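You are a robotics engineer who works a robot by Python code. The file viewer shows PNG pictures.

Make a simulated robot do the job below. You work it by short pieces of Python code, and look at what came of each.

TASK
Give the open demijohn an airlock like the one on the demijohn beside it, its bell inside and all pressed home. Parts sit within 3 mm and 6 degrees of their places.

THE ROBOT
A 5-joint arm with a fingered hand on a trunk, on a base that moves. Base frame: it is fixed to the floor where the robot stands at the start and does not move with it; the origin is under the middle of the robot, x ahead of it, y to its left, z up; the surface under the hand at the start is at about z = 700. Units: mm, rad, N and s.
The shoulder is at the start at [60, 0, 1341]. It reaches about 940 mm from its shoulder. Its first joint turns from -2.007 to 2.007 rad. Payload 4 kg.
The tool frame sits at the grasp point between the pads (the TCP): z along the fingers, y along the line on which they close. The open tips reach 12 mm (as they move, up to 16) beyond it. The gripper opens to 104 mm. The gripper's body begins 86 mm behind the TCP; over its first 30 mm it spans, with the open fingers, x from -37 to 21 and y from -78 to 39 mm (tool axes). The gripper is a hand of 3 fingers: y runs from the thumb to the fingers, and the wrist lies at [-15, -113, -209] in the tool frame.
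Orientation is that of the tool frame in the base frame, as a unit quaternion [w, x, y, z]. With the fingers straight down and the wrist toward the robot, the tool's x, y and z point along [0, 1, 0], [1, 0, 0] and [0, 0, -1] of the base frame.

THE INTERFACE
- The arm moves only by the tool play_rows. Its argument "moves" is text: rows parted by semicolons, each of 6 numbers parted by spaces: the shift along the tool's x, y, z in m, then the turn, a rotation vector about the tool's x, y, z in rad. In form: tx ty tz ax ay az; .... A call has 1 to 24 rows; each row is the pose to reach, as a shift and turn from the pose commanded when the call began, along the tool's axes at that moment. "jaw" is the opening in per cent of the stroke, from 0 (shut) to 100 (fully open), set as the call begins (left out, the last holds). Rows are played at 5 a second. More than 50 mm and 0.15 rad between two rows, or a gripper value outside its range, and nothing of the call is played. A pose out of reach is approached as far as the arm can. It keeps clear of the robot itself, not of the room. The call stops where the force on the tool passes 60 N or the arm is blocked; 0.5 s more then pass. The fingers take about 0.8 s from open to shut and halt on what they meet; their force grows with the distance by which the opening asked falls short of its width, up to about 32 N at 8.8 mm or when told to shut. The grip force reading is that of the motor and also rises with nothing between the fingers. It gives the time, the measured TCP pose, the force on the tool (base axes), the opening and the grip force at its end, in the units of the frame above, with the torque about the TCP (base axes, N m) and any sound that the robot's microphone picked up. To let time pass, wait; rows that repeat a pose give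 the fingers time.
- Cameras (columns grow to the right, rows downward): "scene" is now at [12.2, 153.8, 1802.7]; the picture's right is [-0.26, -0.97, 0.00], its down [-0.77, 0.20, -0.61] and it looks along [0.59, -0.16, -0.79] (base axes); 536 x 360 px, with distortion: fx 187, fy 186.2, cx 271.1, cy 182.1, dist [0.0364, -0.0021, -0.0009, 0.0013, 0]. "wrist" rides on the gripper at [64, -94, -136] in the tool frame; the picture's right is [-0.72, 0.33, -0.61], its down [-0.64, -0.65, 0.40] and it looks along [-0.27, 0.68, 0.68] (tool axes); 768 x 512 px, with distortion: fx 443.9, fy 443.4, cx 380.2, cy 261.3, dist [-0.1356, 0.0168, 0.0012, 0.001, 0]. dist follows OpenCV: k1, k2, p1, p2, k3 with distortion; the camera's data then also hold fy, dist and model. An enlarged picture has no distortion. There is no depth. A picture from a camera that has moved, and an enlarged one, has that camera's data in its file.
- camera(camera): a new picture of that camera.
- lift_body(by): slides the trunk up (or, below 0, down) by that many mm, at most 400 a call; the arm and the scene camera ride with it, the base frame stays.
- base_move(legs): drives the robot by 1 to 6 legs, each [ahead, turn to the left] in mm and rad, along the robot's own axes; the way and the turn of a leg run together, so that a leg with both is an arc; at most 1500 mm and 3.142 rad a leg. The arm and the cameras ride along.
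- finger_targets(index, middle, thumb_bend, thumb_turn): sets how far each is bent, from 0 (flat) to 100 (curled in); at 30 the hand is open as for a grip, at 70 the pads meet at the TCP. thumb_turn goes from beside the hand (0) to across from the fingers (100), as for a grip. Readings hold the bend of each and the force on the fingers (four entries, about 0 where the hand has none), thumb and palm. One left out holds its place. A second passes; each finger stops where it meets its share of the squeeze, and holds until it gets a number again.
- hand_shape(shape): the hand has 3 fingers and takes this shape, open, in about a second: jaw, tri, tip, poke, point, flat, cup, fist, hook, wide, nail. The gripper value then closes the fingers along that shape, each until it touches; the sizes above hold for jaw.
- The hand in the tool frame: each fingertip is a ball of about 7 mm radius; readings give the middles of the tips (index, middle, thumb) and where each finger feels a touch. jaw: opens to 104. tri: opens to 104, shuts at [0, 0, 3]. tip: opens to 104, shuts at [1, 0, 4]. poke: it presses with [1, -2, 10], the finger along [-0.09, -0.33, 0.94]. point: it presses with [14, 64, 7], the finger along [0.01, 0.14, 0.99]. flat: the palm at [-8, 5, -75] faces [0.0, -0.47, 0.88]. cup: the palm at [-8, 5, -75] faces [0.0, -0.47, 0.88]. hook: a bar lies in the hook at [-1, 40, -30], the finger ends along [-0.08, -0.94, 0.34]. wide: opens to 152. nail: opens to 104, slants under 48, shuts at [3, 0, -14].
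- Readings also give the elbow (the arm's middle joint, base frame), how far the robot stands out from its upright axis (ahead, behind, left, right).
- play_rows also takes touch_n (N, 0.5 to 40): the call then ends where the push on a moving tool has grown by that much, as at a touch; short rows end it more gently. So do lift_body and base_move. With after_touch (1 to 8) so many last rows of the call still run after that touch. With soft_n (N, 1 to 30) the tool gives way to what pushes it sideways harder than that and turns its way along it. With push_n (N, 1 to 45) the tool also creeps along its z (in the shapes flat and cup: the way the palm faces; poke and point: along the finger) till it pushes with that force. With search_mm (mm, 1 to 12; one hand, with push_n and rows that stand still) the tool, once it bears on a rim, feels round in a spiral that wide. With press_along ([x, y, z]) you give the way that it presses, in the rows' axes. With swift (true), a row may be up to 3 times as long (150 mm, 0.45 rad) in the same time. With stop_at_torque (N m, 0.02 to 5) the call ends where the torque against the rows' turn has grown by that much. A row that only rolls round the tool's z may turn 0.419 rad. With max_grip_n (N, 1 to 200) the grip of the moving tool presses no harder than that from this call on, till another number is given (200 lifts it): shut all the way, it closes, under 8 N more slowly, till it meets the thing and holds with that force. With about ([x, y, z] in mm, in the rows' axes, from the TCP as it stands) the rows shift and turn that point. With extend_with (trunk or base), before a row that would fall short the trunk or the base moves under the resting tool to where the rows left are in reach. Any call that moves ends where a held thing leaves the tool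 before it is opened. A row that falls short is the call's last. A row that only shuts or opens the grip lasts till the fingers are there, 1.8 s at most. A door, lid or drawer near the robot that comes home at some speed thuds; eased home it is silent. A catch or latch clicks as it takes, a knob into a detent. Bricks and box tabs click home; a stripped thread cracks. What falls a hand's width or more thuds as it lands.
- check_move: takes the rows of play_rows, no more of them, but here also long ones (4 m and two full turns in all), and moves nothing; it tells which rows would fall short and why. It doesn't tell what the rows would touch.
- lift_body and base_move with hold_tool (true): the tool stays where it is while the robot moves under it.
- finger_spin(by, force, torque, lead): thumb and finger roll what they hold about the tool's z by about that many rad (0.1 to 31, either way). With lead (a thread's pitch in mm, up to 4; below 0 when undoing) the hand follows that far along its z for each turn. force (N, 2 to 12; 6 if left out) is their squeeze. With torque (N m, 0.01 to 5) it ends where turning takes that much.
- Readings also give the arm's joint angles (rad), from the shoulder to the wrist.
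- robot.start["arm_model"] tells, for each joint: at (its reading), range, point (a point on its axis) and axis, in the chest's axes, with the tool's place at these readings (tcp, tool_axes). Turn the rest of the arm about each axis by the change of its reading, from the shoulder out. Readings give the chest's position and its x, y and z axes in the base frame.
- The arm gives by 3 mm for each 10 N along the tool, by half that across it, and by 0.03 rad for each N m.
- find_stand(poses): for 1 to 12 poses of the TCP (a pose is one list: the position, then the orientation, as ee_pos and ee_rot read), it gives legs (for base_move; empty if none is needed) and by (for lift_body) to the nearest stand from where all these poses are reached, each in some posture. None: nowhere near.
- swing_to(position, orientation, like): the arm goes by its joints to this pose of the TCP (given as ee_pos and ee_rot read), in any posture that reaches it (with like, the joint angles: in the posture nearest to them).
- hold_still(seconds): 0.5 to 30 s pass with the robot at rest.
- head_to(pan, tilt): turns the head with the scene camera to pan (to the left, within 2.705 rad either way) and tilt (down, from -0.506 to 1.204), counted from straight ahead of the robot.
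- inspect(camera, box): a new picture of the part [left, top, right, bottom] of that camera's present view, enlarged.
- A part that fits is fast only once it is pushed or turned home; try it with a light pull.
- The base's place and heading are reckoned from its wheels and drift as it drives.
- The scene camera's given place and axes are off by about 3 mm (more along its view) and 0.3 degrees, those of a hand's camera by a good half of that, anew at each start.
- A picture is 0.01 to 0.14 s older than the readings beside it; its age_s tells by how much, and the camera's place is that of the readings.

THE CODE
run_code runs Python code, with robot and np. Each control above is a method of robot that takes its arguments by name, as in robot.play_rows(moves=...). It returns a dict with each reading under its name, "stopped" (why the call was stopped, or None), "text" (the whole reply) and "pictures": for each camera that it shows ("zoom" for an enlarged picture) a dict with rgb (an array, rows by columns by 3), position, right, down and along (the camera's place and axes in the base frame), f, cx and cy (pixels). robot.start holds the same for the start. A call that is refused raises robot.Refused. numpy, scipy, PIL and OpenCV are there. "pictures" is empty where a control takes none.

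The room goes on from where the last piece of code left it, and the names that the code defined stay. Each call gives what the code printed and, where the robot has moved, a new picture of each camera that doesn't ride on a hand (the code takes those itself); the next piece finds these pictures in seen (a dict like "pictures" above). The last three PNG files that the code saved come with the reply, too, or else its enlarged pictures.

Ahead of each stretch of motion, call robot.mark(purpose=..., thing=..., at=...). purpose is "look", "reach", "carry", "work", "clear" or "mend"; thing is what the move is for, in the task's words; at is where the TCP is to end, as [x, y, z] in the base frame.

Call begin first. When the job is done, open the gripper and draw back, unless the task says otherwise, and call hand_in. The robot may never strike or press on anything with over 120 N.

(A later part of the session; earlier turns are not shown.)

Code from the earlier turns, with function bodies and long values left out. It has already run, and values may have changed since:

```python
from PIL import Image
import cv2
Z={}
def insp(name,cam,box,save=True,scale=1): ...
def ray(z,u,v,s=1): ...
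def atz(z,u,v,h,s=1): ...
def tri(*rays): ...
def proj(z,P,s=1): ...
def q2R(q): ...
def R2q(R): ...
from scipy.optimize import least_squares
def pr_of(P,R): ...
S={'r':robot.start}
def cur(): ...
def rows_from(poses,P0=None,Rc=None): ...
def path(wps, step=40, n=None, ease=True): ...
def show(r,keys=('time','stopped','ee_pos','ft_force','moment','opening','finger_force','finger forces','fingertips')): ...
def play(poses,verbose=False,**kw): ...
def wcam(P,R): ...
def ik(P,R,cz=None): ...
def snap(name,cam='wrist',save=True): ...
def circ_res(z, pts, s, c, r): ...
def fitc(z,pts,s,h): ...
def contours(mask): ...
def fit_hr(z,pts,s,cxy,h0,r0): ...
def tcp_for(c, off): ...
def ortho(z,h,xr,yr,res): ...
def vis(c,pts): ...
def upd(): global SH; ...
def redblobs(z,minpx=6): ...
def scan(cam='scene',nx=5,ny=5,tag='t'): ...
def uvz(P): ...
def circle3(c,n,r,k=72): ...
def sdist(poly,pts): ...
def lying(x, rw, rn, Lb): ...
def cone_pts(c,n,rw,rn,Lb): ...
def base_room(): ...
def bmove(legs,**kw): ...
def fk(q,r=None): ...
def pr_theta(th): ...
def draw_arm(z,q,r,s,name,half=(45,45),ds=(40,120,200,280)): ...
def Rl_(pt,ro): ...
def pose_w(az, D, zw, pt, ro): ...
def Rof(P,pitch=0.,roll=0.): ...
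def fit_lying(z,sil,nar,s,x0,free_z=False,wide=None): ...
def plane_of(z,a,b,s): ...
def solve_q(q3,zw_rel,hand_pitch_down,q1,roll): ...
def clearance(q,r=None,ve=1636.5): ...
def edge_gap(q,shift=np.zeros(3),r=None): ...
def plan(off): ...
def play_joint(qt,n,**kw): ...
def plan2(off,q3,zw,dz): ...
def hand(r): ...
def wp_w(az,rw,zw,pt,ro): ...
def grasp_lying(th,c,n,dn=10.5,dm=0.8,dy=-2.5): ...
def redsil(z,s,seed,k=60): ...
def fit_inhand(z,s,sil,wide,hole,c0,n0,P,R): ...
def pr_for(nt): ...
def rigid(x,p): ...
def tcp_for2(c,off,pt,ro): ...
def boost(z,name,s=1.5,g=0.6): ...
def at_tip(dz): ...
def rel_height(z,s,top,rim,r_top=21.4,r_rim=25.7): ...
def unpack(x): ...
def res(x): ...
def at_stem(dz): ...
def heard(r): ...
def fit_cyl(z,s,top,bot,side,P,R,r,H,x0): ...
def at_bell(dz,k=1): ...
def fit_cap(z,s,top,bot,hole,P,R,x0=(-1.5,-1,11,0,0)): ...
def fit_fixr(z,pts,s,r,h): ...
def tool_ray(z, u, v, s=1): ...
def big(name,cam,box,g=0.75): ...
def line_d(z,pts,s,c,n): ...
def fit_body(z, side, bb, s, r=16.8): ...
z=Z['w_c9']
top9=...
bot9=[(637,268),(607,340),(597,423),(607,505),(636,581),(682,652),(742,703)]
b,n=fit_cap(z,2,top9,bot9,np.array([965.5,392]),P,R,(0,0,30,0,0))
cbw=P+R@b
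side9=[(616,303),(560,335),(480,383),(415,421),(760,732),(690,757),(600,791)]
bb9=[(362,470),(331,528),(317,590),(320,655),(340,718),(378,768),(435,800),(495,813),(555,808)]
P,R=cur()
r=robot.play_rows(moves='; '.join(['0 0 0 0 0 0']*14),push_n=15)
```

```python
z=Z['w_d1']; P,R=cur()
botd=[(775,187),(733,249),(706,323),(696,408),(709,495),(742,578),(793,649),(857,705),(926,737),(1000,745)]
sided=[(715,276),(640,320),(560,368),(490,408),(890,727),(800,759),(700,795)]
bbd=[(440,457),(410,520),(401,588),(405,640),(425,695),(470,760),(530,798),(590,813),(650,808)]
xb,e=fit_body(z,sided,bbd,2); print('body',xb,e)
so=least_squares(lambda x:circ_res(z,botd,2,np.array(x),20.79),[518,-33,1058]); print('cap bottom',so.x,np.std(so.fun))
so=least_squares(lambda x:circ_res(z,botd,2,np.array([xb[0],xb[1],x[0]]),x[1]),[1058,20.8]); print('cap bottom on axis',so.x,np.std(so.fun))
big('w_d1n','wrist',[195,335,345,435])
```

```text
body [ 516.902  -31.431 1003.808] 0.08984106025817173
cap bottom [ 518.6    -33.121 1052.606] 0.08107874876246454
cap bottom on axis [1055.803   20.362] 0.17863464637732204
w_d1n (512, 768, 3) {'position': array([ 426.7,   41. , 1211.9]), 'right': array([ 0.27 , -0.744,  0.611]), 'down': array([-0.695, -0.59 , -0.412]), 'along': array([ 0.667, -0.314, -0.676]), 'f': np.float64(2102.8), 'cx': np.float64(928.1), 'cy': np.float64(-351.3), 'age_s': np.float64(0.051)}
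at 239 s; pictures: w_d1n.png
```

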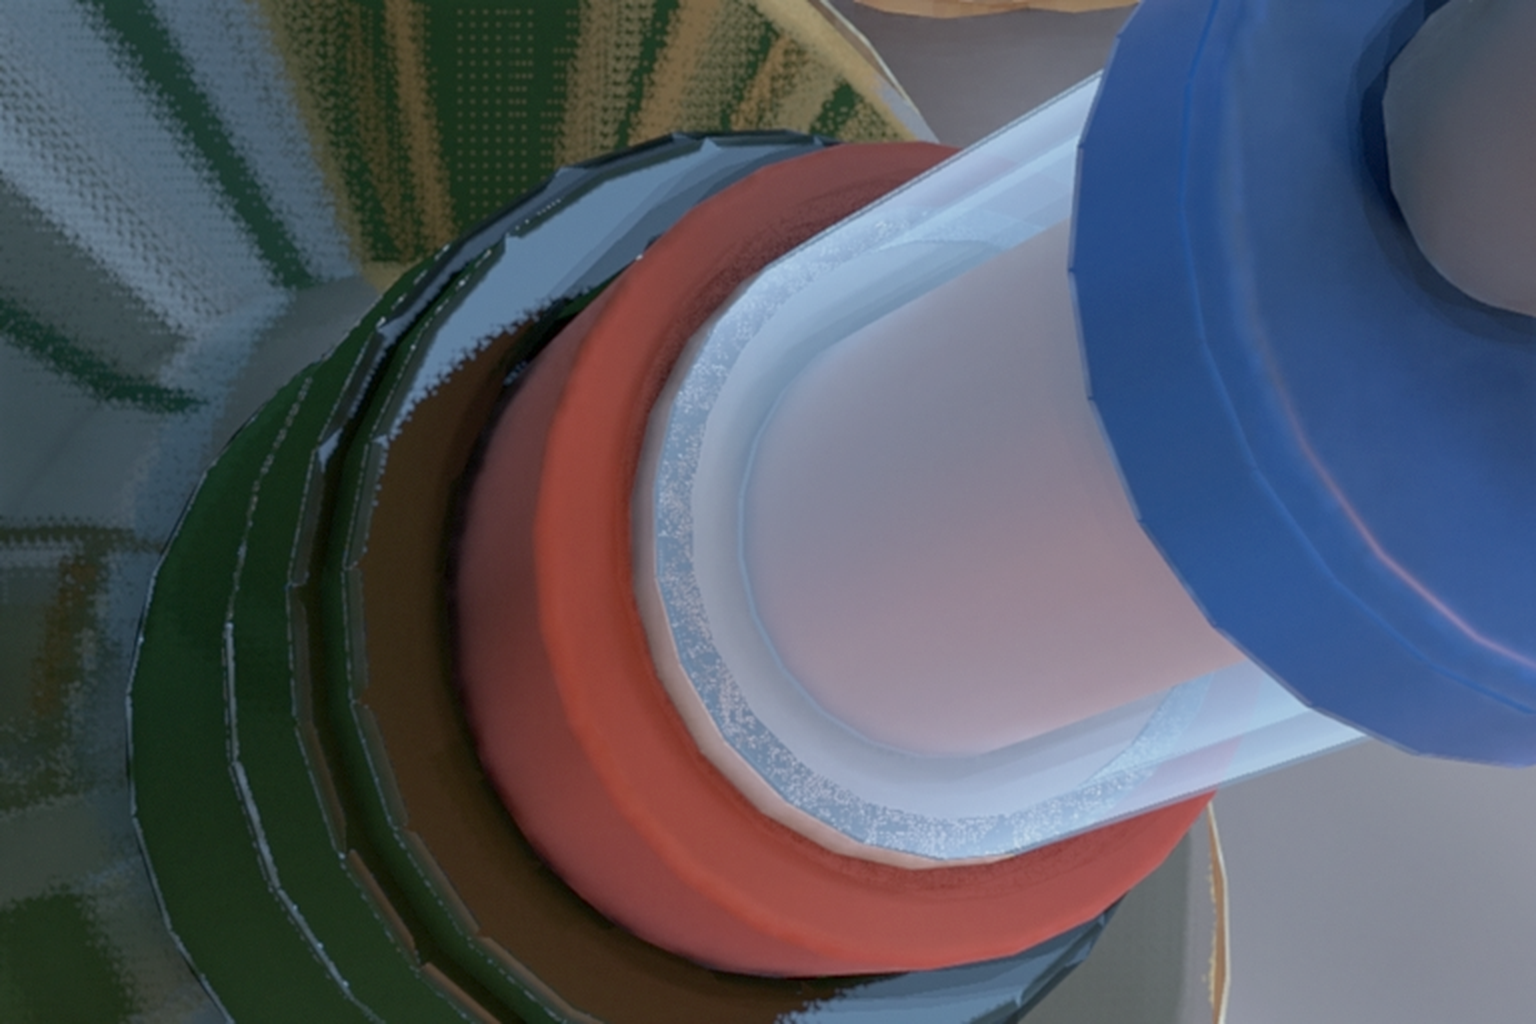

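```python
print([k for k in Z.keys()])
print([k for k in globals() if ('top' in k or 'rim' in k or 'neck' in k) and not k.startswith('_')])
z=Z['w_d1n']
btop=[(905,141),(835,146),(760,168),(690,210),(630,270),(580,345),(547,430),(535,530),(545,630),(578,730),(635,820),(715,895),(810,945),(905,968),(1000,955),(1090,915),(1160,860)]
nrim=[(708,146),(600,180),(507,240),(435,330),(382,438),(357,568),(362,706),(397,832),(480,938)]
print(rel_height(z,2,btop,nrim))
zr=Z['w_c6r']
rbtop=[(470,458),(440,460),(410,480),(395,520),(402,580),(430,640),(480,705),(540,752),(600,775),(645,770),(672,745),(681,710)]
rnrim=[(375,503),(335,510),(300,540),(283,580),(287,630),(312,700),(362,770),(425,835),(490,872),(550,878),(595,858),(617,820)]
def rel_h2(z,s,top,rim,x0,r_rim=25.7):
    def f(x): return np.r_[circ_res(z,rim,s,np.array([x[0],x[1],x[2]]),r_rim),circ_res(z,top,s,np.array([x[0],x[1],x[2]+x[3]]),x[4])]
    so=least_squares(f,x0,loss='soft_l1',f_scale=0.3); return so.x,np.std(so.fun)
print('ref',rel_h2(zr,2,rbtop,rnrim,[778,-43,987,16,21.4]))
```

```text
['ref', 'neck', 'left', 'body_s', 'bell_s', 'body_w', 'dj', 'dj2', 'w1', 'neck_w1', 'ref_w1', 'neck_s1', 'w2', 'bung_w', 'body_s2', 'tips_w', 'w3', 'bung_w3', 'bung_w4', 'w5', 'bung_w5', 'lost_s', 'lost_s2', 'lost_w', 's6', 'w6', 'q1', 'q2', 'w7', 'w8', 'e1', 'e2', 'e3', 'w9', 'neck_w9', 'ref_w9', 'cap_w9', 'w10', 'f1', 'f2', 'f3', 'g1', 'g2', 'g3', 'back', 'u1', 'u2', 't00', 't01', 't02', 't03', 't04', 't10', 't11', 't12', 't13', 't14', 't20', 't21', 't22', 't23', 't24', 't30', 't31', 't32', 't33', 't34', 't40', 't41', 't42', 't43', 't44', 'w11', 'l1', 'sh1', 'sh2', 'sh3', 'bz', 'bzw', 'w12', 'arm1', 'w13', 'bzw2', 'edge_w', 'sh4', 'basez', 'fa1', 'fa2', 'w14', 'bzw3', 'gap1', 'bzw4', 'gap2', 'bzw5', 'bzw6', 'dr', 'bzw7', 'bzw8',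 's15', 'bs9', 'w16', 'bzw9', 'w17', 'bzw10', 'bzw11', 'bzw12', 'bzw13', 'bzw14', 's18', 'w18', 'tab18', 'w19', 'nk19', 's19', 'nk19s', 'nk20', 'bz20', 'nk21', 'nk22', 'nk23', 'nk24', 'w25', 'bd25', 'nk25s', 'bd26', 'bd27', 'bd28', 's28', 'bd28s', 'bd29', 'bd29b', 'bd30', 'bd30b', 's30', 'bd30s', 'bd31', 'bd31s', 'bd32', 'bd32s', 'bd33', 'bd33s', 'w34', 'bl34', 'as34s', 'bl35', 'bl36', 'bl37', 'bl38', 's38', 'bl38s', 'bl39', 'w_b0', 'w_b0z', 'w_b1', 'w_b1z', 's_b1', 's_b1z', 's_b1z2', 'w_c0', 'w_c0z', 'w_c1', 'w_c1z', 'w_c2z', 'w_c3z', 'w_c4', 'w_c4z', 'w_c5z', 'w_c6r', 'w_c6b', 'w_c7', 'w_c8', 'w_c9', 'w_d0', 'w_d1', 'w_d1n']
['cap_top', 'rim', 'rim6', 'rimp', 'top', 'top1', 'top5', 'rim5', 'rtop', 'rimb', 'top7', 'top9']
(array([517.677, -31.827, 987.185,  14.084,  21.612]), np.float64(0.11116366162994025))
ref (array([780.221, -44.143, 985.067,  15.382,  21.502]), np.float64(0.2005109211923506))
at 239 s; pictures: none, as the robot has not moved
```

```python
def rectify(z,c,span=45,N=900,zc=995):
    # virtual camera at the same place, looking at the neck, upright
    o=np.array(z['position']); t=np.array([c[0],c[1],zc]); a=t-o; D=np.linalg.norm(a); a/=D
    rt=np.cross(a,[0,0,1.]); rt/=np.linalg.norm(rt); dn=np.cross(a,rt)
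    g=np.linspace(-span,span,N); U,V=np.meshgrid(g,g)
    Pw=t+U[...,None]*rt+V[...,None]*dn
    uv=proj(z,Pw.reshape(-1,3)).reshape(N,N,2).astype('float32')
    im=cv2.remap(z['rgb'],uv[...,0],uv[...,1],cv2.INTER_CUBIC)
    return np.clip((im/255.)**0.75*255,0,255).astype('uint8'),np.degrees(np.arcsin(-a[2])),D
import cv2
from PIL import ImageDraw
names=['nk22','nk23','nk24','bd31','bd32','bd33','w_c6b','w_d0','w_d1n']
ims=[]
for nme in names:
    im,el,D=rectify(Z[nme],(517.5,-32.5),38,500); I=Image.fromarray(im); ImageDraw.Draw(I).text((5,5),'%s el %.1f D %.0f'%(nme,el,D),fill=(255,255,0)); ims.append(np.array(I))
Image.fromarray(np.vstack([np.hstack(ims[i:i+3]) for i in (0,3,6)])).save('cmp.png')
```

```text
at 239 s; pictures: cmp.png
```

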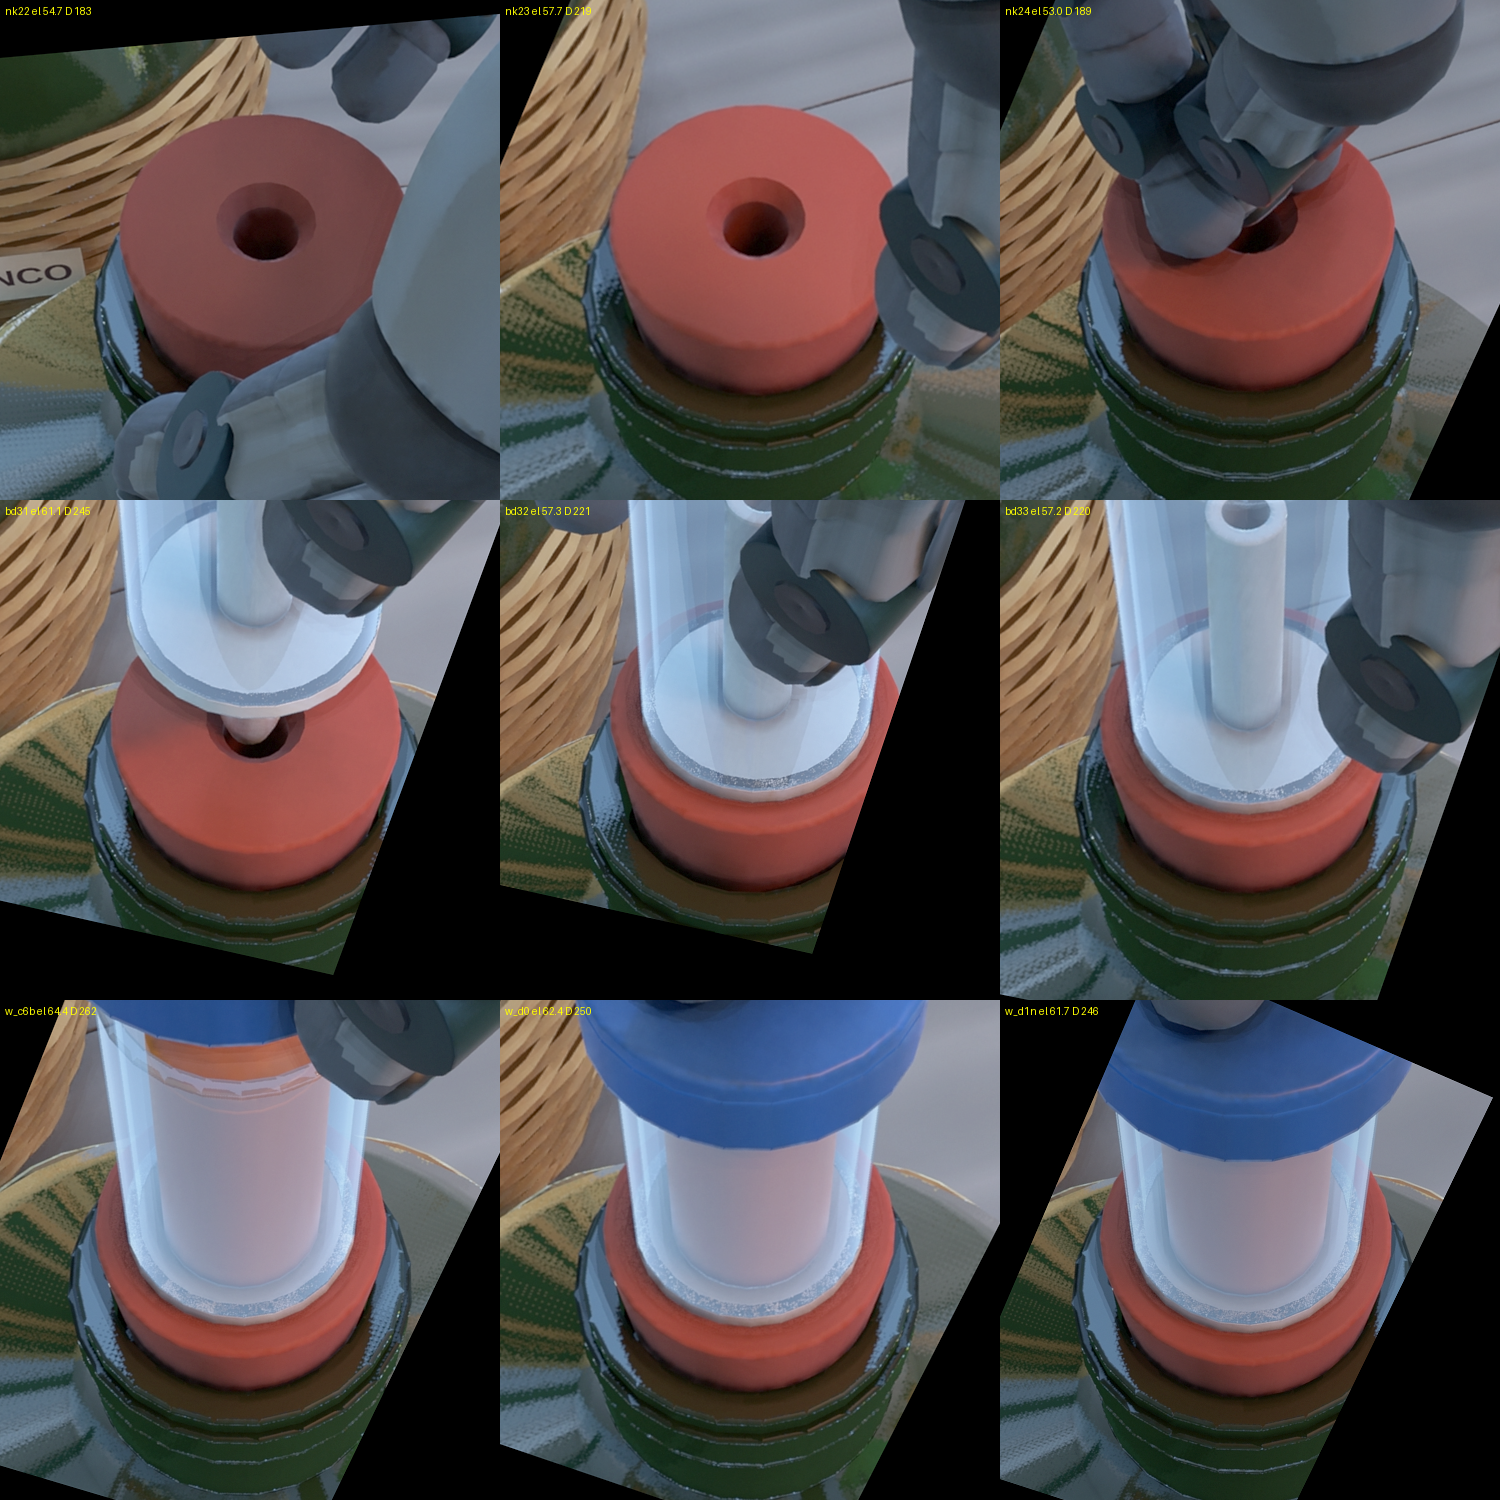

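```python
def strip(z,c,r,z0=975,z1=1015,half=0.7,ppm=20):
    o=np.array(z['position']); az=np.arctan2(o[1]-c[1],o[0]-c[0])
    hh=np.arange(z1,z0,-1/ppm); th=az+np.linspace(-half,half,int(2*half*r*ppm/4))
    T,H=np.meshgrid(th,hh)
    Pw=np.stack([c[0]+r*np.cos(T),c[1]+r*np.sin(T),H],-1)
    uv=proj(z,Pw.reshape(-1,3)).reshape(*T.shape,2).astype('float32')
    im=cv2.remap(z['rgb'],uv[...,0],uv[...,1],cv2.INTER_CUBIC)
    return np.clip((im/255.)**0.7*255,0,255).astype('uint8')
ims=[]
for nme,c in [('nk23',(517.5,-32.5)),('nk24',(517.5,-32.5)),('bd31',(517.5,-32.5)),('bd32',(517.5,-32.5)),('bd33',(517.5,-32.5)),('w_b1z',(517.5,-32.5)),('w_c6b',(517.5,-32.5)),('w_d0',(517.5,-32.5)),('w_d1n',(517.5,-32.5)),('w_c6r',(780.2,-44.1))]:
    I=Image.fromarray(strip(Z[nme],c,21.5,965,1012)); d=ImageDraw.Draw(I); d.text((5,5),nme,fill=(255,255,0))
    for h in range(965,1012,5): d.line([(0,(1012-h)*20),(8,(1012-h)*20)],fill=(255,255,0)); d.text((10,(1012-h)*20-5),str(h),fill=(255,255,0))
    ims.append(np.array(I))
Image.fromarray(np.hstack(ims)).save('strips.png'); print(np.hstack(ims).shape)
```

```text
(940, 1500, 3)
at 239 s; pictures: strips.png
```

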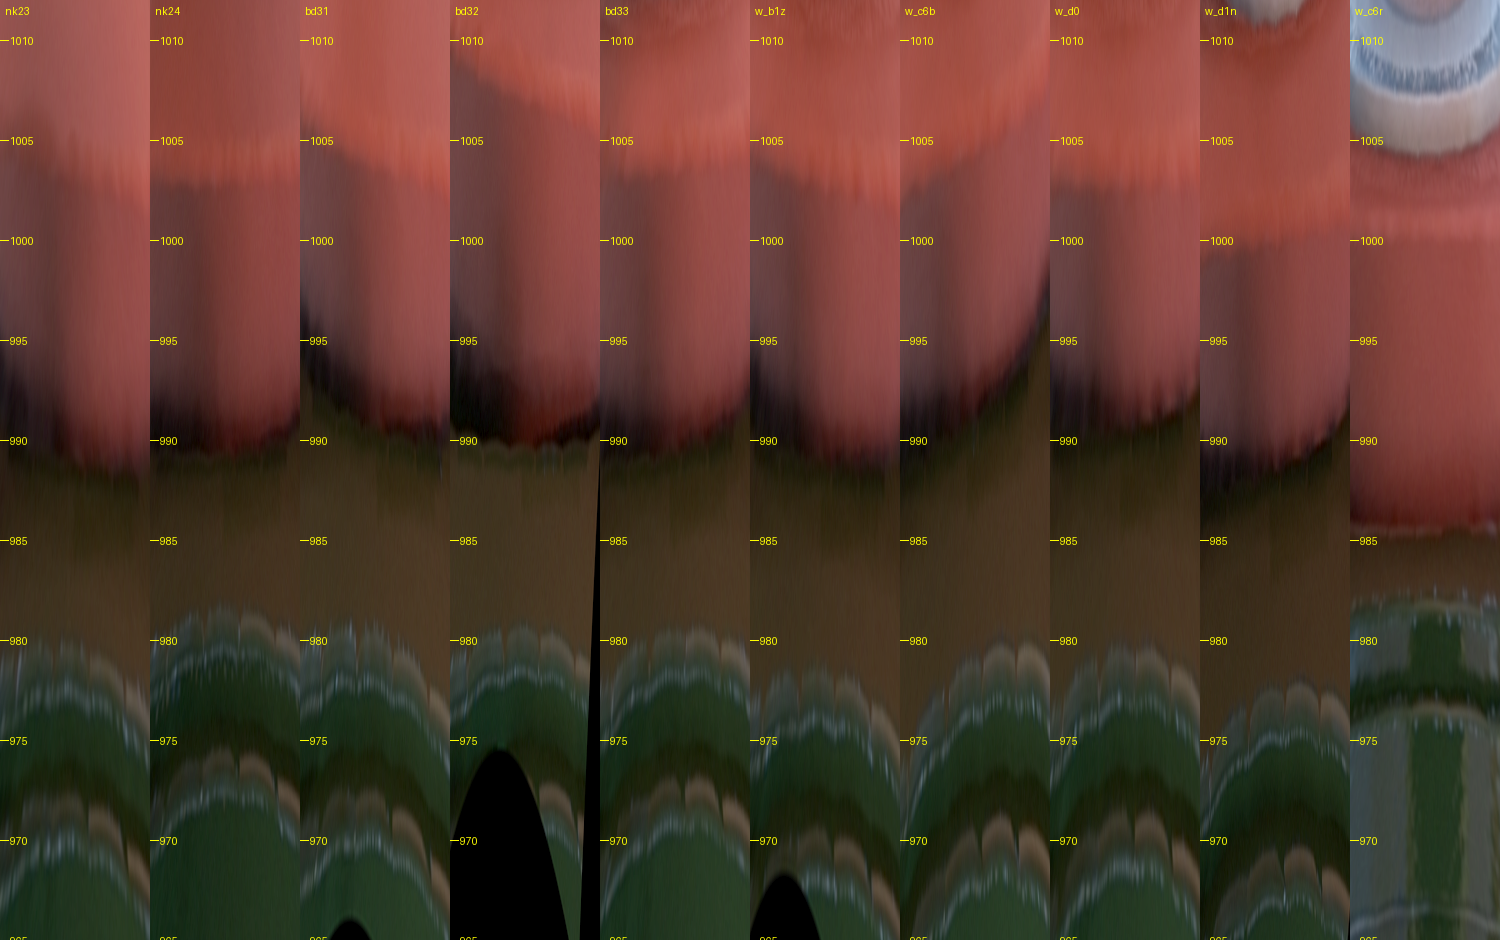

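```python
r=robot.play_rows(moves='; '.join(['0 0 0 0 0 0']*12),push_n=26); S['r']=r
print(r['text'])
big('w_d2','wrist',[200,300,425,450])
```

```text
time: 241.1
ee_pos: [517.4, -30.2, 1075.7]
ee_rot: [0.003, 0.733, 0.681, 0.006]
ft_force: [2.0, -1.1, 26.6]
mean force: [1.93, -0.94, 24.82]
moment: [0.06, 0.02, 0.01]
opening: 0.2
finger_force: 32.1
shape: jaw
bend: [74.0, 75.0, 71.0, 100.0]
finger forces: [0.0, 0.0, 0.1, 0.0, 0.0, 0.0]
fingertips: [[4.4, -5.9, 0.3], [-10.3, -6.4, -2.2], [-1.1, 8.6, -2.0]]
joint angles: [0.099, 0.529, 0.0, 2.342, 0.0, -0.384, 0.009]
elbow: [273.8, -30.1, 1615.3]
joints allow a turn about the tool's z of: [0.0, 0.0]
trunk travel left (down, up): [-854.0, 136.0]
robot x, y, heading: [9.1, -18.7, 0.032]
stands out: [549.0, 286.0, 326.0, 326.0]
chest position: [6.5, -17.5, 1339.4]
chest axes: [[0.9995, 0.0326, 0.0014], [-0.0326, 0.9995, 0.0], [-0.0014, 0.0, 1.0]]
head pan, tilt: [-0.298, 0.902]
stops so far: 1
w_d2 (512, 768, 3) {'position': array([ 427.8,   40.1, 1211.1]), 'right': array([ 0.265, -0.744,  0.614]), 'down': array([-0.693, -0.589, -0.415]), 'along': array([ 0.67 , -0.316, -0.671]), 'f': np.float64(1423.5), 'cx': np.float64(614.5), 'cy': np.float64(-124.5), 'age_s': np.float64(0.026)}
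at 241 s; pictures: scene, w_d2.png
```

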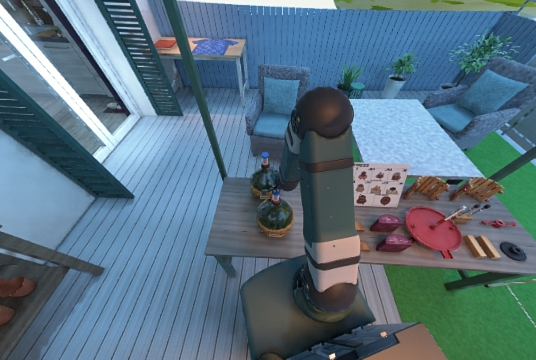

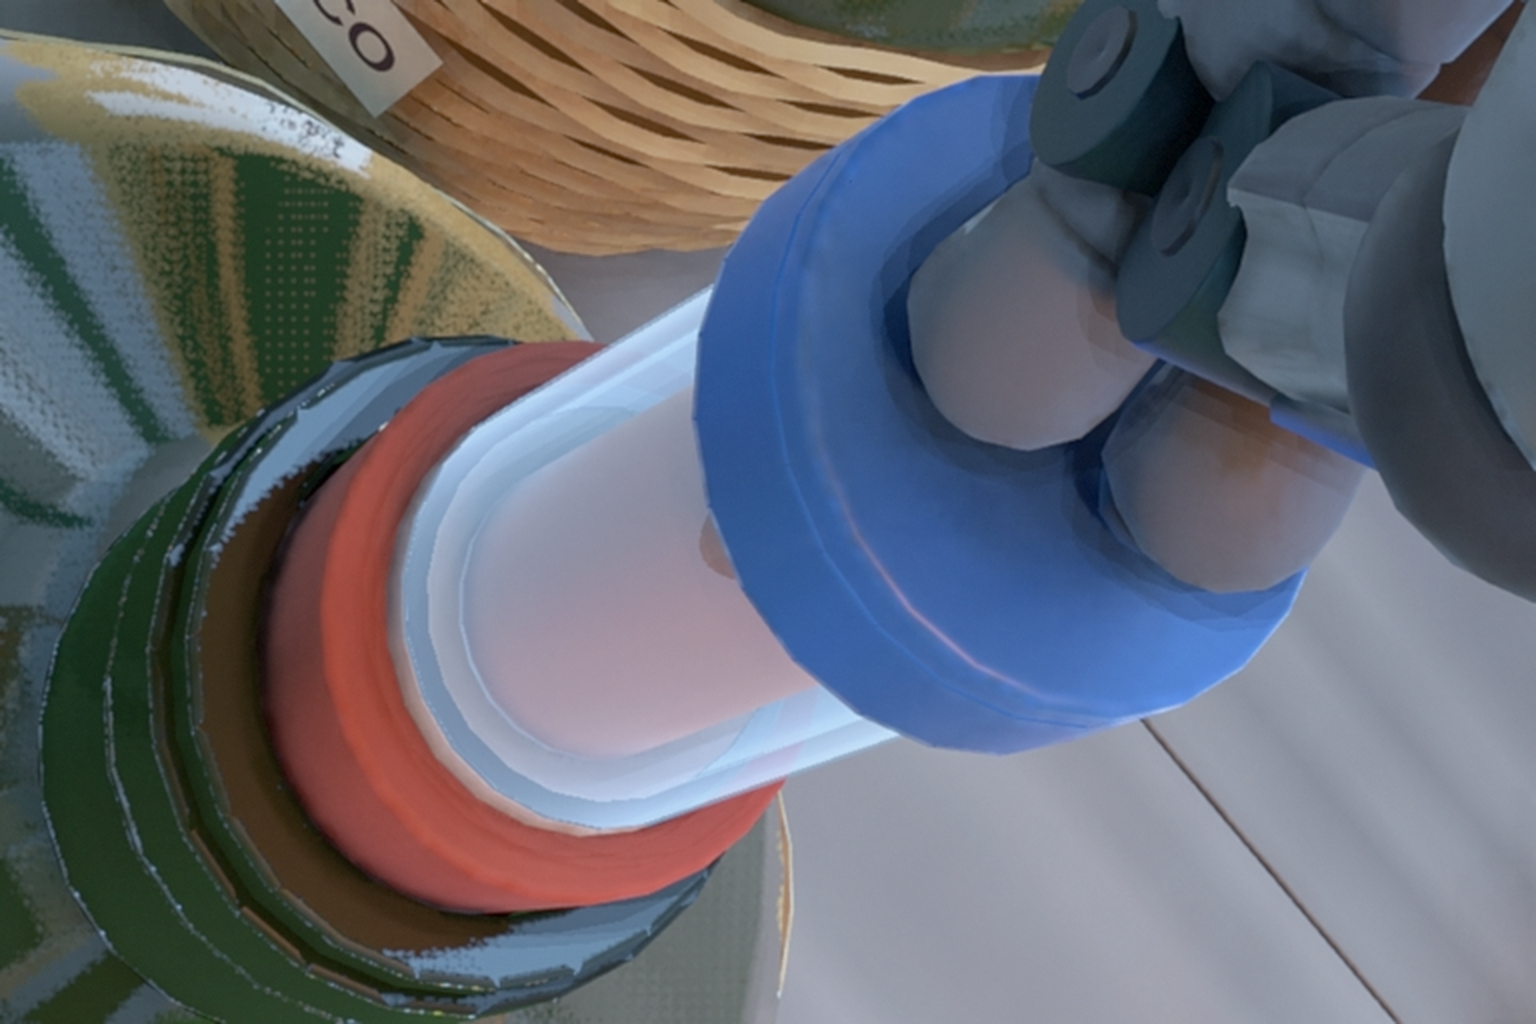

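```python
P,R=cur()
robot.mark(purpose='clear',thing='airlock cap',at=[float(P[0]),float(P[1]),1093.])
up=R.T@np.array([0,0,1.])
rows='; '.join('%.5f %.5f %.5f 0 0 0'%tuple(up*h/1000) for h in (4,10,18,25))
r=robot.play_rows(moves=rows); S['r']=r; show(r); print(heard(r))
big('w_d3','wrist',[200,300,425,450])
```

```text
time=242.4; stopped=None; ee_pos=[515.2, -31.2, 1089.2]; ft_force=[-0.9, 0.6, -0.2]; moment=[-0.01, 0.01, -0.02]; opening=0.2; finger_force=32.0; finger forces=[0.0, 0.2, 0.0, 0.1, 0.0, 0.1]; fingertips=[[6.5, -5.1, 0.5], [-10.3, -6.4, -2.2], [-1.1, 8.6, -2.0]]
  tool z [ 0.002  0.004 -1.   ] y [ 0.997 -0.075  0.001] chest z 1340.4
[]
w_d3 (512, 768, 3) {'position': array([ 426. ,   39.9, 1226.2]), 'right': array([ 0.272, -0.744,  0.611]), 'down': array([-0.697, -0.59 , -0.408]), 'along': array([ 0.664, -0.314, -0.678]), 'f': np.float64(1423.5), 'cx': np.float64(614.5), 'cy': np.float64(-124.5), 'age_s': np.float64(0.047)}
at 242 s; pictures: scene, w_d3.png
```

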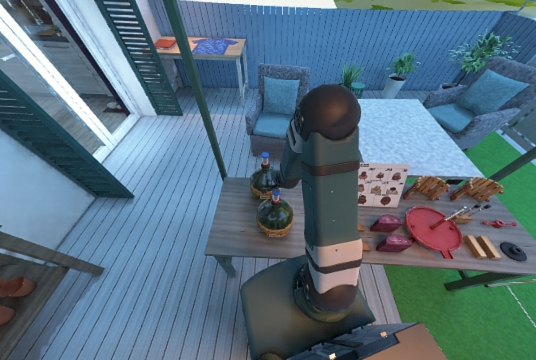

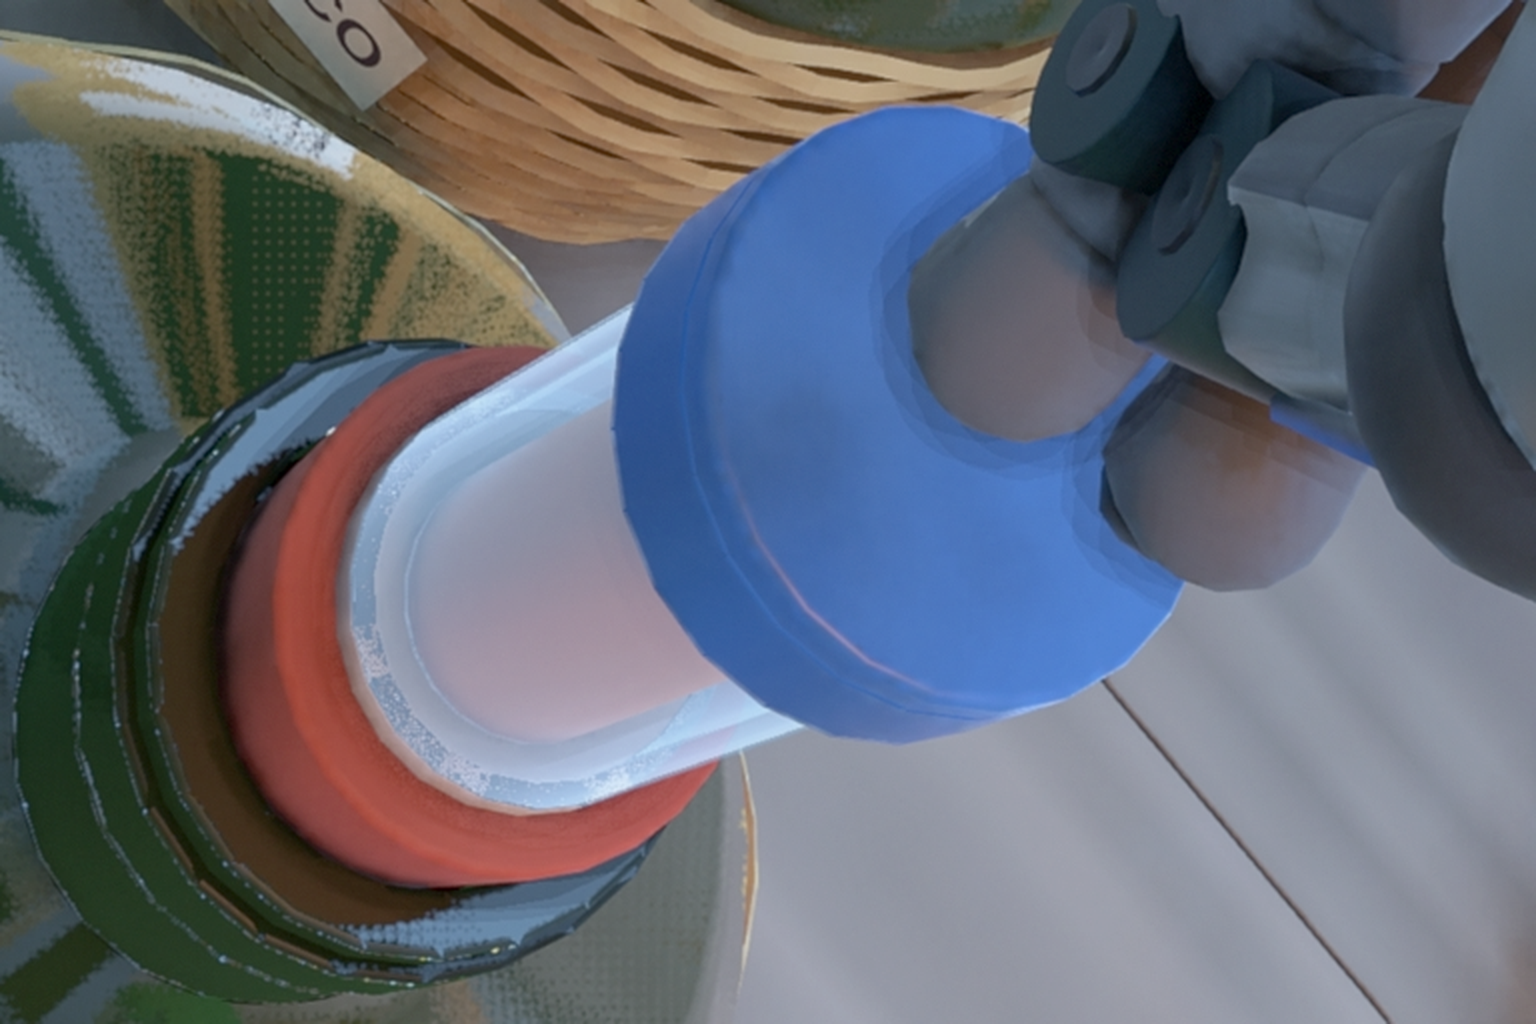

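```python
ims=[]
for nme in ['w_c9','w_d3']:
    im,el,D=rectify(Z[nme],(517.5,-32.5),55,1100,1020); I=Image.fromarray(im[:,200:900]); ImageDraw.Draw(I).text((5,5),'%s el %.1f D %.0f'%(nme,el,D),fill=(255,255,0)); ims.append(np.array(I))
Image.fromarray(np.hstack(ims)).save('cmp.png')
z=Z['w_d3']
bot3=[(650,272),(620,345),(611,428),(623,510),(652,587),(700,655),(765,708),(830,738),(898,744)]
top3=[(845,124),(900,107),(955,107),(1020,126),(1170,615),(1125,665),(1065,698)]
side3=[(630,305),(570,341),(500,383),(430,425),(800,727),(720,760),(620,796)]
bb3=[(378,474),(348,532),(336,595),(339,660),(359,720),(397,770),(455,803),(515,815),(575,810)]
xb,e=fit_body(z,side3,bb3,2); print('body',xb,e)
so=least_squares(lambda x:np.r_[circ_res(z,bot3,2,np.array(x),20.79),circ_res(z,top3,2,np.array(x)+[0,0,12],20.46)],[518,-33,1058]); print('cap bottom',so.x,np.std(so.fun))
so=least_squares(lambda x:np.r_[circ_res(Z['w_c9'],bot9,2,np.array(x),20.79),circ_res(Z['w_c9'],top9,2,np.array(x)+[0,0,12],20.46)],[518,-33,1058]); print('cap bottom before',so.x,np.std(so.fun))
```

```text
body [ 517.836  -32.733 1001.955] 0.199975364592772
cap bottom [ 518.65   -33.312 1055.671] 0.10382624978552252
cap bottom before [ 518.585  -34.282 1059.109] 0.06965076005005597
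at 242 s; pictures: cmp.png
```

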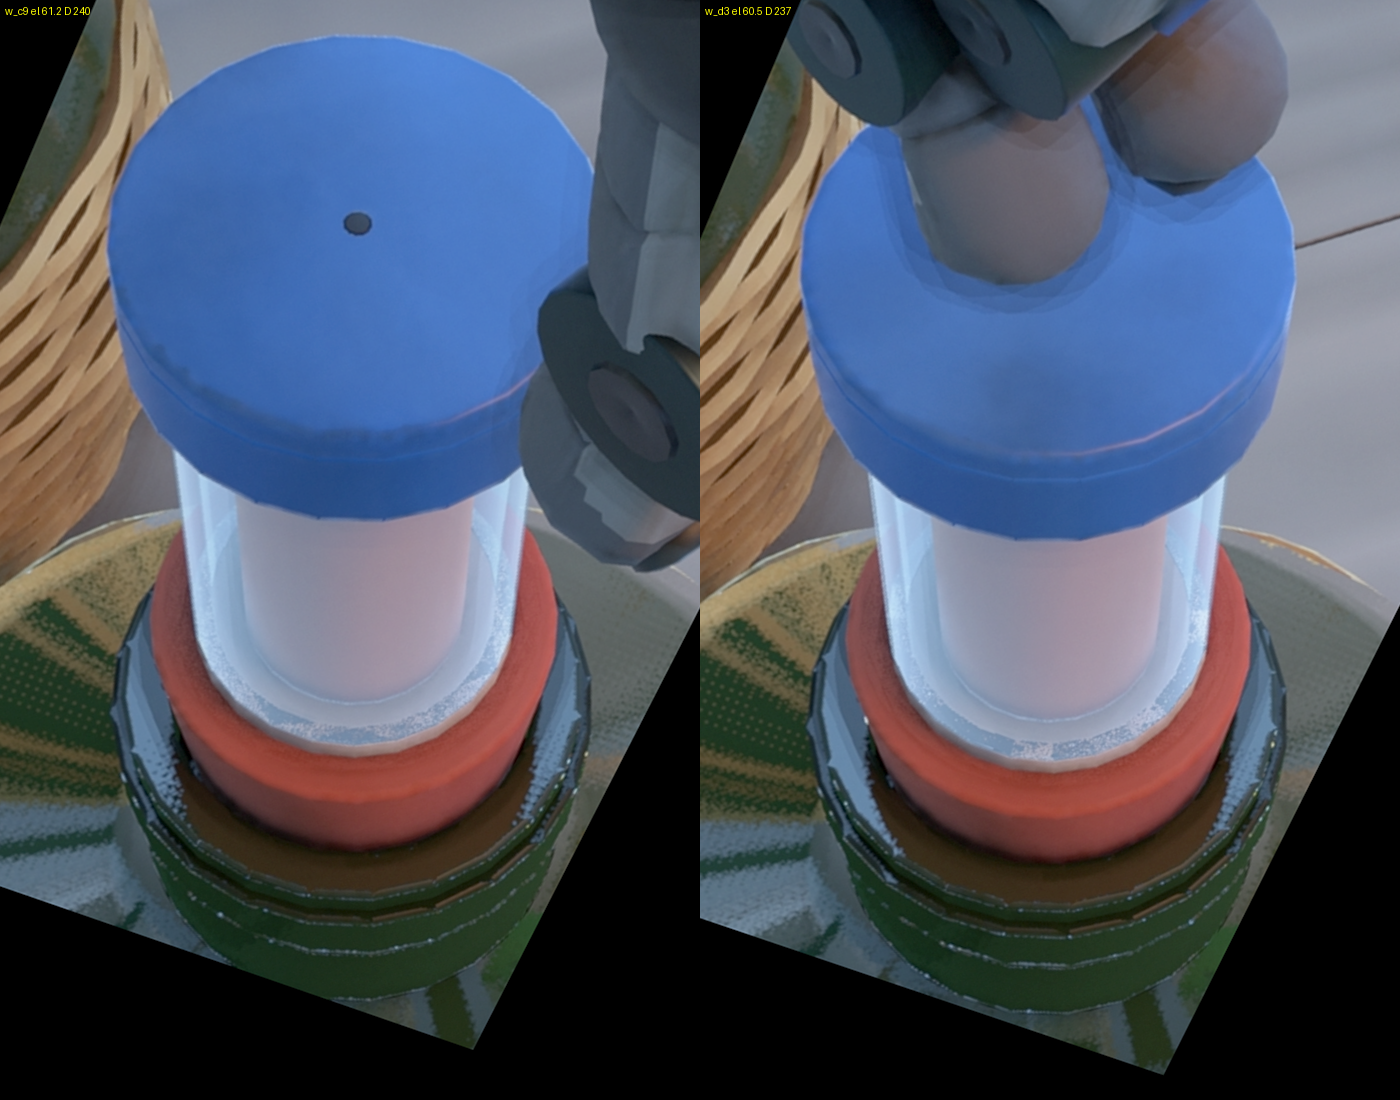

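```python
P,R=cur()
Pg=tcp_for([518.0,-32.8,1067.5],[-1.5,-1.0,0]); print(Pg)
robot.mark(purpose='reach',thing='airlock cap',at=[float(v) for v in Pg])
Rg=Rof(Pg)
ps=[(np.array([(P[0]+Pg[0])/2,(P[1]+Pg[1])/2,P[2]]),Rg),(np.array([Pg[0],Pg[1],P[2]]),Rg),(np.array([Pg[0],Pg[1],P[2]-2]),Rg),(np.array([Pg[0],Pg[1],1080]),Rg),(np.array([Pg[0],Pg[1],1072]),Rg),(Pg,Rg)]
r=play(ps,jaw=50,touch_n=2.5); hand(r); print(heard(r))
big('w_d4','wrist',[225,290,435,430])
```

```text
[ 519.101  -31.372 1067.5  ]
time=244.6; stopped=stopped in row 6: the force on the tool changed by as much as was asked; the commanded pose now lies on the row's line, as far along as the tool got; ee_pos=[519.2, -30.6, 1070.4]; ft_force=[0.3, -0.4, -0.3]; moment=[-0.02, 0.01, 0.04]; opening=17.5; finger_force=0.1; finger forces=[0.1, 0.0, 0.0, 0.0, 0.1, 0.1]; fingertips=[[6.3, -0.4, -5.5], [-10.7, 1.1, -9.1], [-1.1, 10.1, -7.0]]
  tool z [-0.    -0.003 -1.   ] y [ 0.998 -0.062  0.   ] chest z 1340.5
{'time': 244.6, 'bend': [75.0, 75.0, 79.0, 100.0], 'finger forces': [0.1, 0.0, 0.0, 0.0, 0.1, 0.1], 'fingertips': [[6.3, -0.4, -5.5], [-10.7, 1.1, -9.1], [-1.1, 10.1, -7.0]], 'touch': None, 'finger_force': 0.1, 'opening': 17.5}
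[]
w_d4 (512, 768, 3) {'position': array([ 429.2,   40.1, 1206.7]), 'right': array([ 0.281, -0.736,  0.616]), 'down': array([-0.693, -0.6  , -0.4  ]), 'along': array([ 0.664, -0.314, -0.678]), 'f': np.float64(1551.8), 'cx': np.float64(568.2), 'cy': np.float64(-100.8), 'age_s': np.float64(0.052)}
at 245 s; pictures: scene, w_d4.png
```

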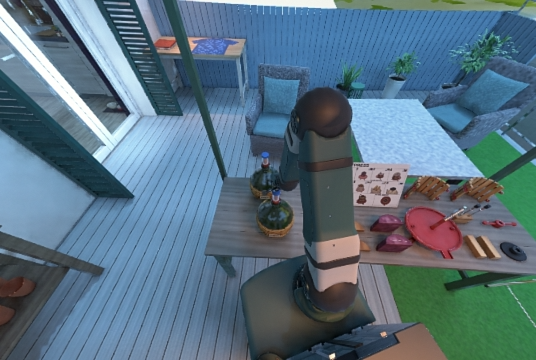

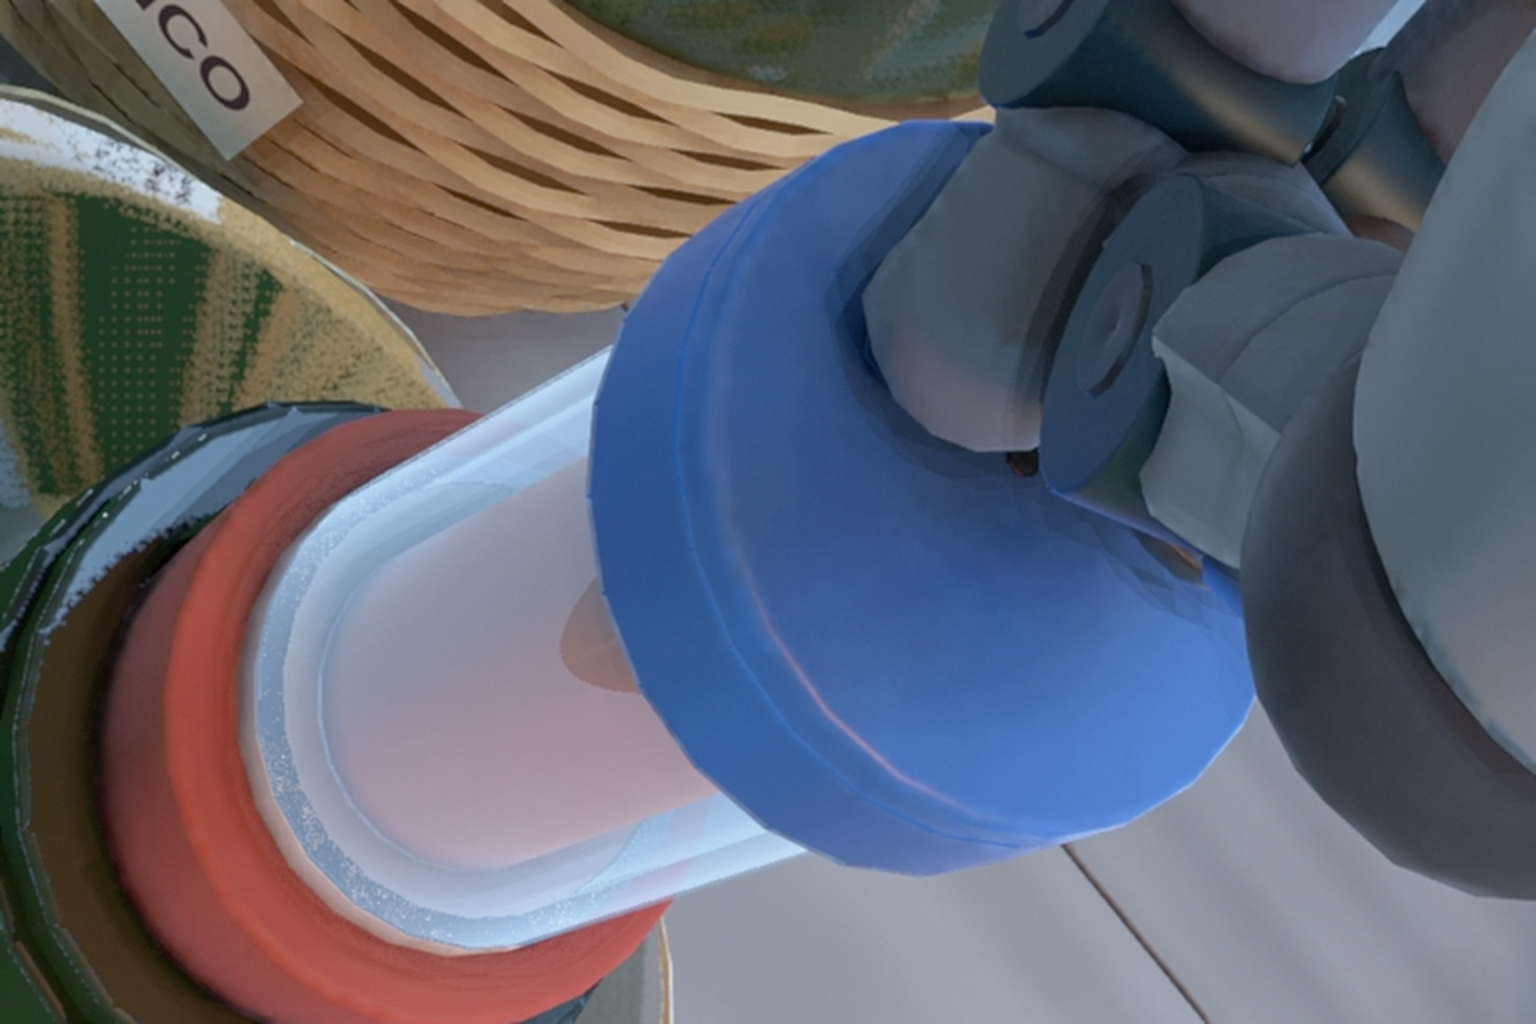

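```python
P,R=cur()
robot.mark(purpose='mend',thing='hand (caught fingers)',at=[float(P[0]),float(P[1]),1102.])
ps=[(P+[0,0,h],R) for h in (8,22,32)]
r=play(ps); hand(r); print(heard(r))
big('w_d5','wrist',[290,250,470,370])
```

```text
time=246.6; stopped=None; ee_pos=[518.6, -28.8, 1101.7]; ft_force=[-0.5, 0.1, -0.7]; moment=[0.01, 0.0, 0.0]; opening=17.5; finger_force=0.0; finger forces=[0.1, 0.1, 0.0, 0.1, 0.0, 0.0]; fingertips=[[6.3, -0.4, -5.5], [-10.7, 1.1, -9.1], [-1.1, 10.1, -7.0]]
  tool z [ 0.001 -0.001 -1.   ] y [ 0.998 -0.062  0.001] chest z 1340.5
{'time': 246.6, 'bend': [75.0, 75.0, 79.0, 100.0], 'finger forces': [0.1, 0.1, 0.0, 0.1, 0.0, 0.0], 'fingertips': [[6.3, -0.4, -5.5], [-10.7, 1.1, -9.1], [-1.1, 10.1, -7.0]], 'touch': None, 'finger_force': 0.0, 'opening': 17.5}
[]
w_d5 (512, 768, 3) {'position': array([ 428.1,   40.8, 1238.6]), 'right': array([ 0.28 , -0.737,  0.616]), 'down': array([-0.692, -0.599, -0.403]), 'along': array([ 0.666, -0.313, -0.677]), 'f': np.float64(1867.8), 'cx': np.float64(384.9), 'cy': np.float64(47.8), 'age_s': np.float64(0.038)}
at 247 s; pictures: scene, w_d5.png
```

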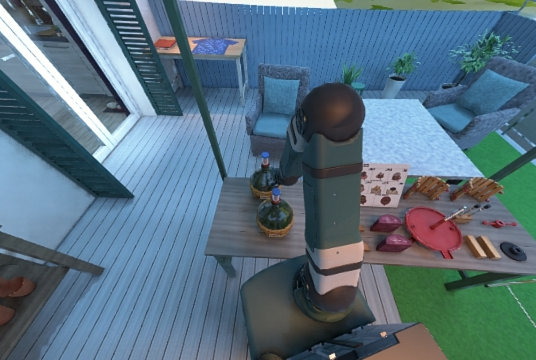

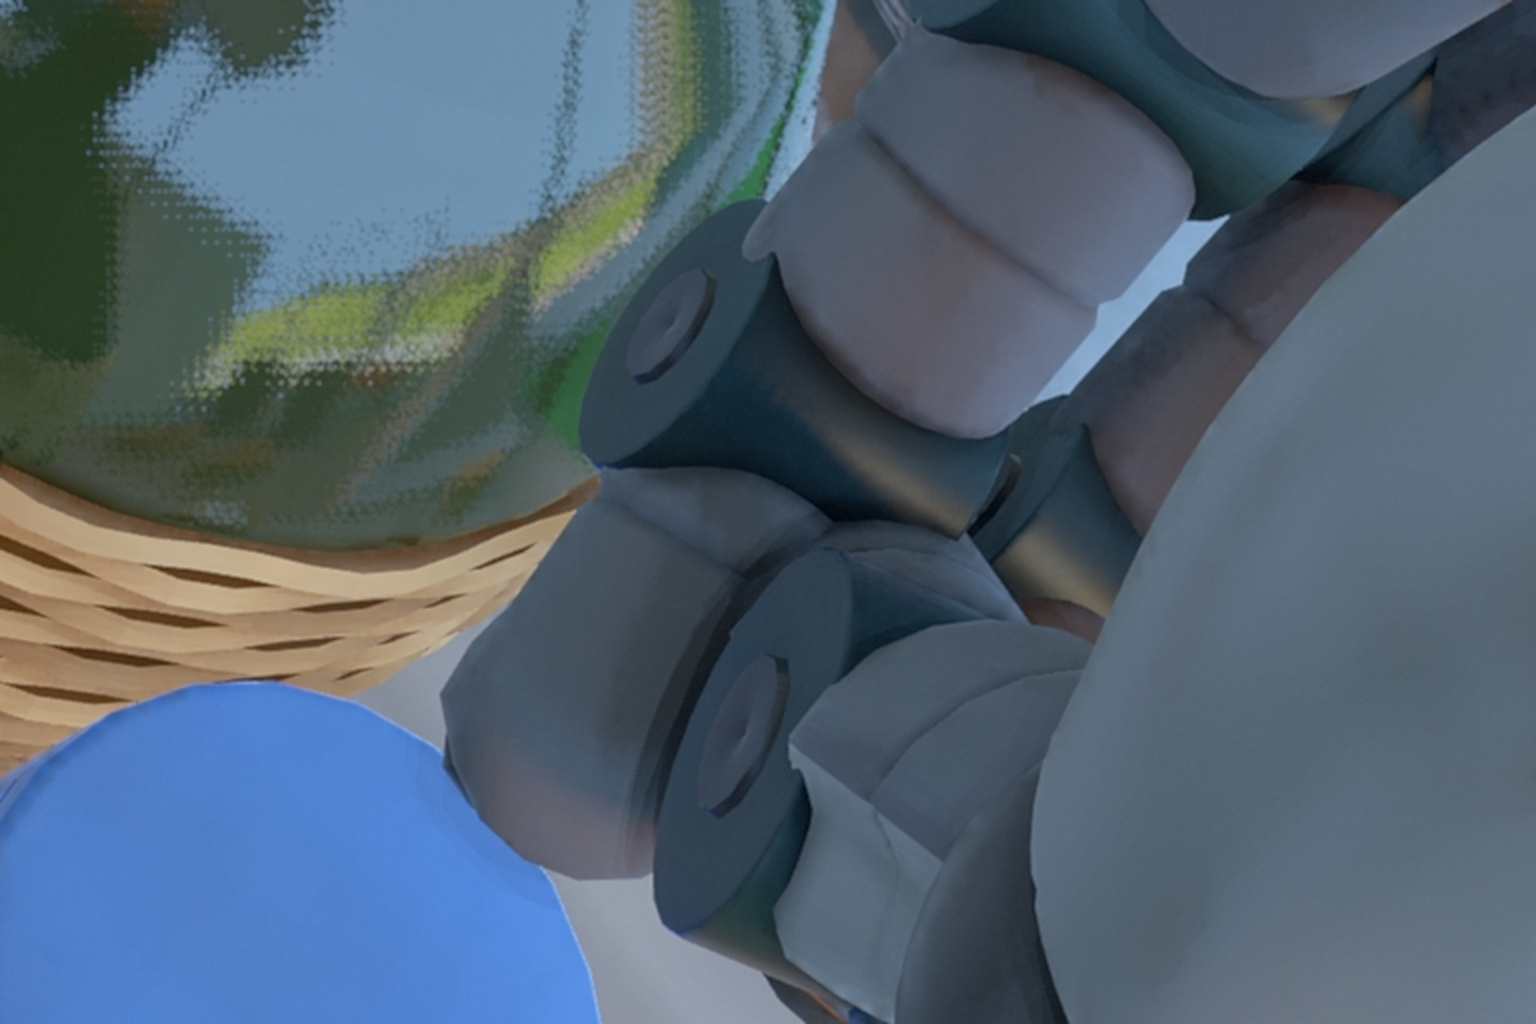

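```python
r=robot.play_rows(moves='0 0 0 0 0 0',jaw=85); S['r']=r; show(r); hand(r); print(heard(r))
snap('w_d6','wrist',True)
```

```text
time=250.2; stopped=None; ee_pos=[518.6, -28.8, 1101.7]; ft_force=[0.1, -0.7, 0.1]; moment=[-0.03, 0.01, -0.02]; opening=89.2; finger_force=0.1; finger forces=[0.0, 0.0, 0.0, 0.1, 0.1, 0.1]; fingertips=[[6.9, 50.7, 4.2], [-11.1, 48.5, 3.9], [-1.5, -50.6, 3.0]]
  tool z [ 0.001 -0.001 -1.   ] y [ 0.998 -0.062  0.001] chest z 1340.5
{'time': 250.2, 'bend': [36.0, 38.0, 36.0, 99.0], 'finger forces': [0.0, 0.0, 0.0, 0.1, 0.1, 0.1], 'fingertips': [[6.9, 50.7, 4.2], [-11.1, 48.5, 3.9], [-1.5, -50.6, 3.0]], 'touch': None, 'finger_force': 0.1, 'opening': 89.2}
[]
at 250 s; pictures: scene, w_d6.png
```

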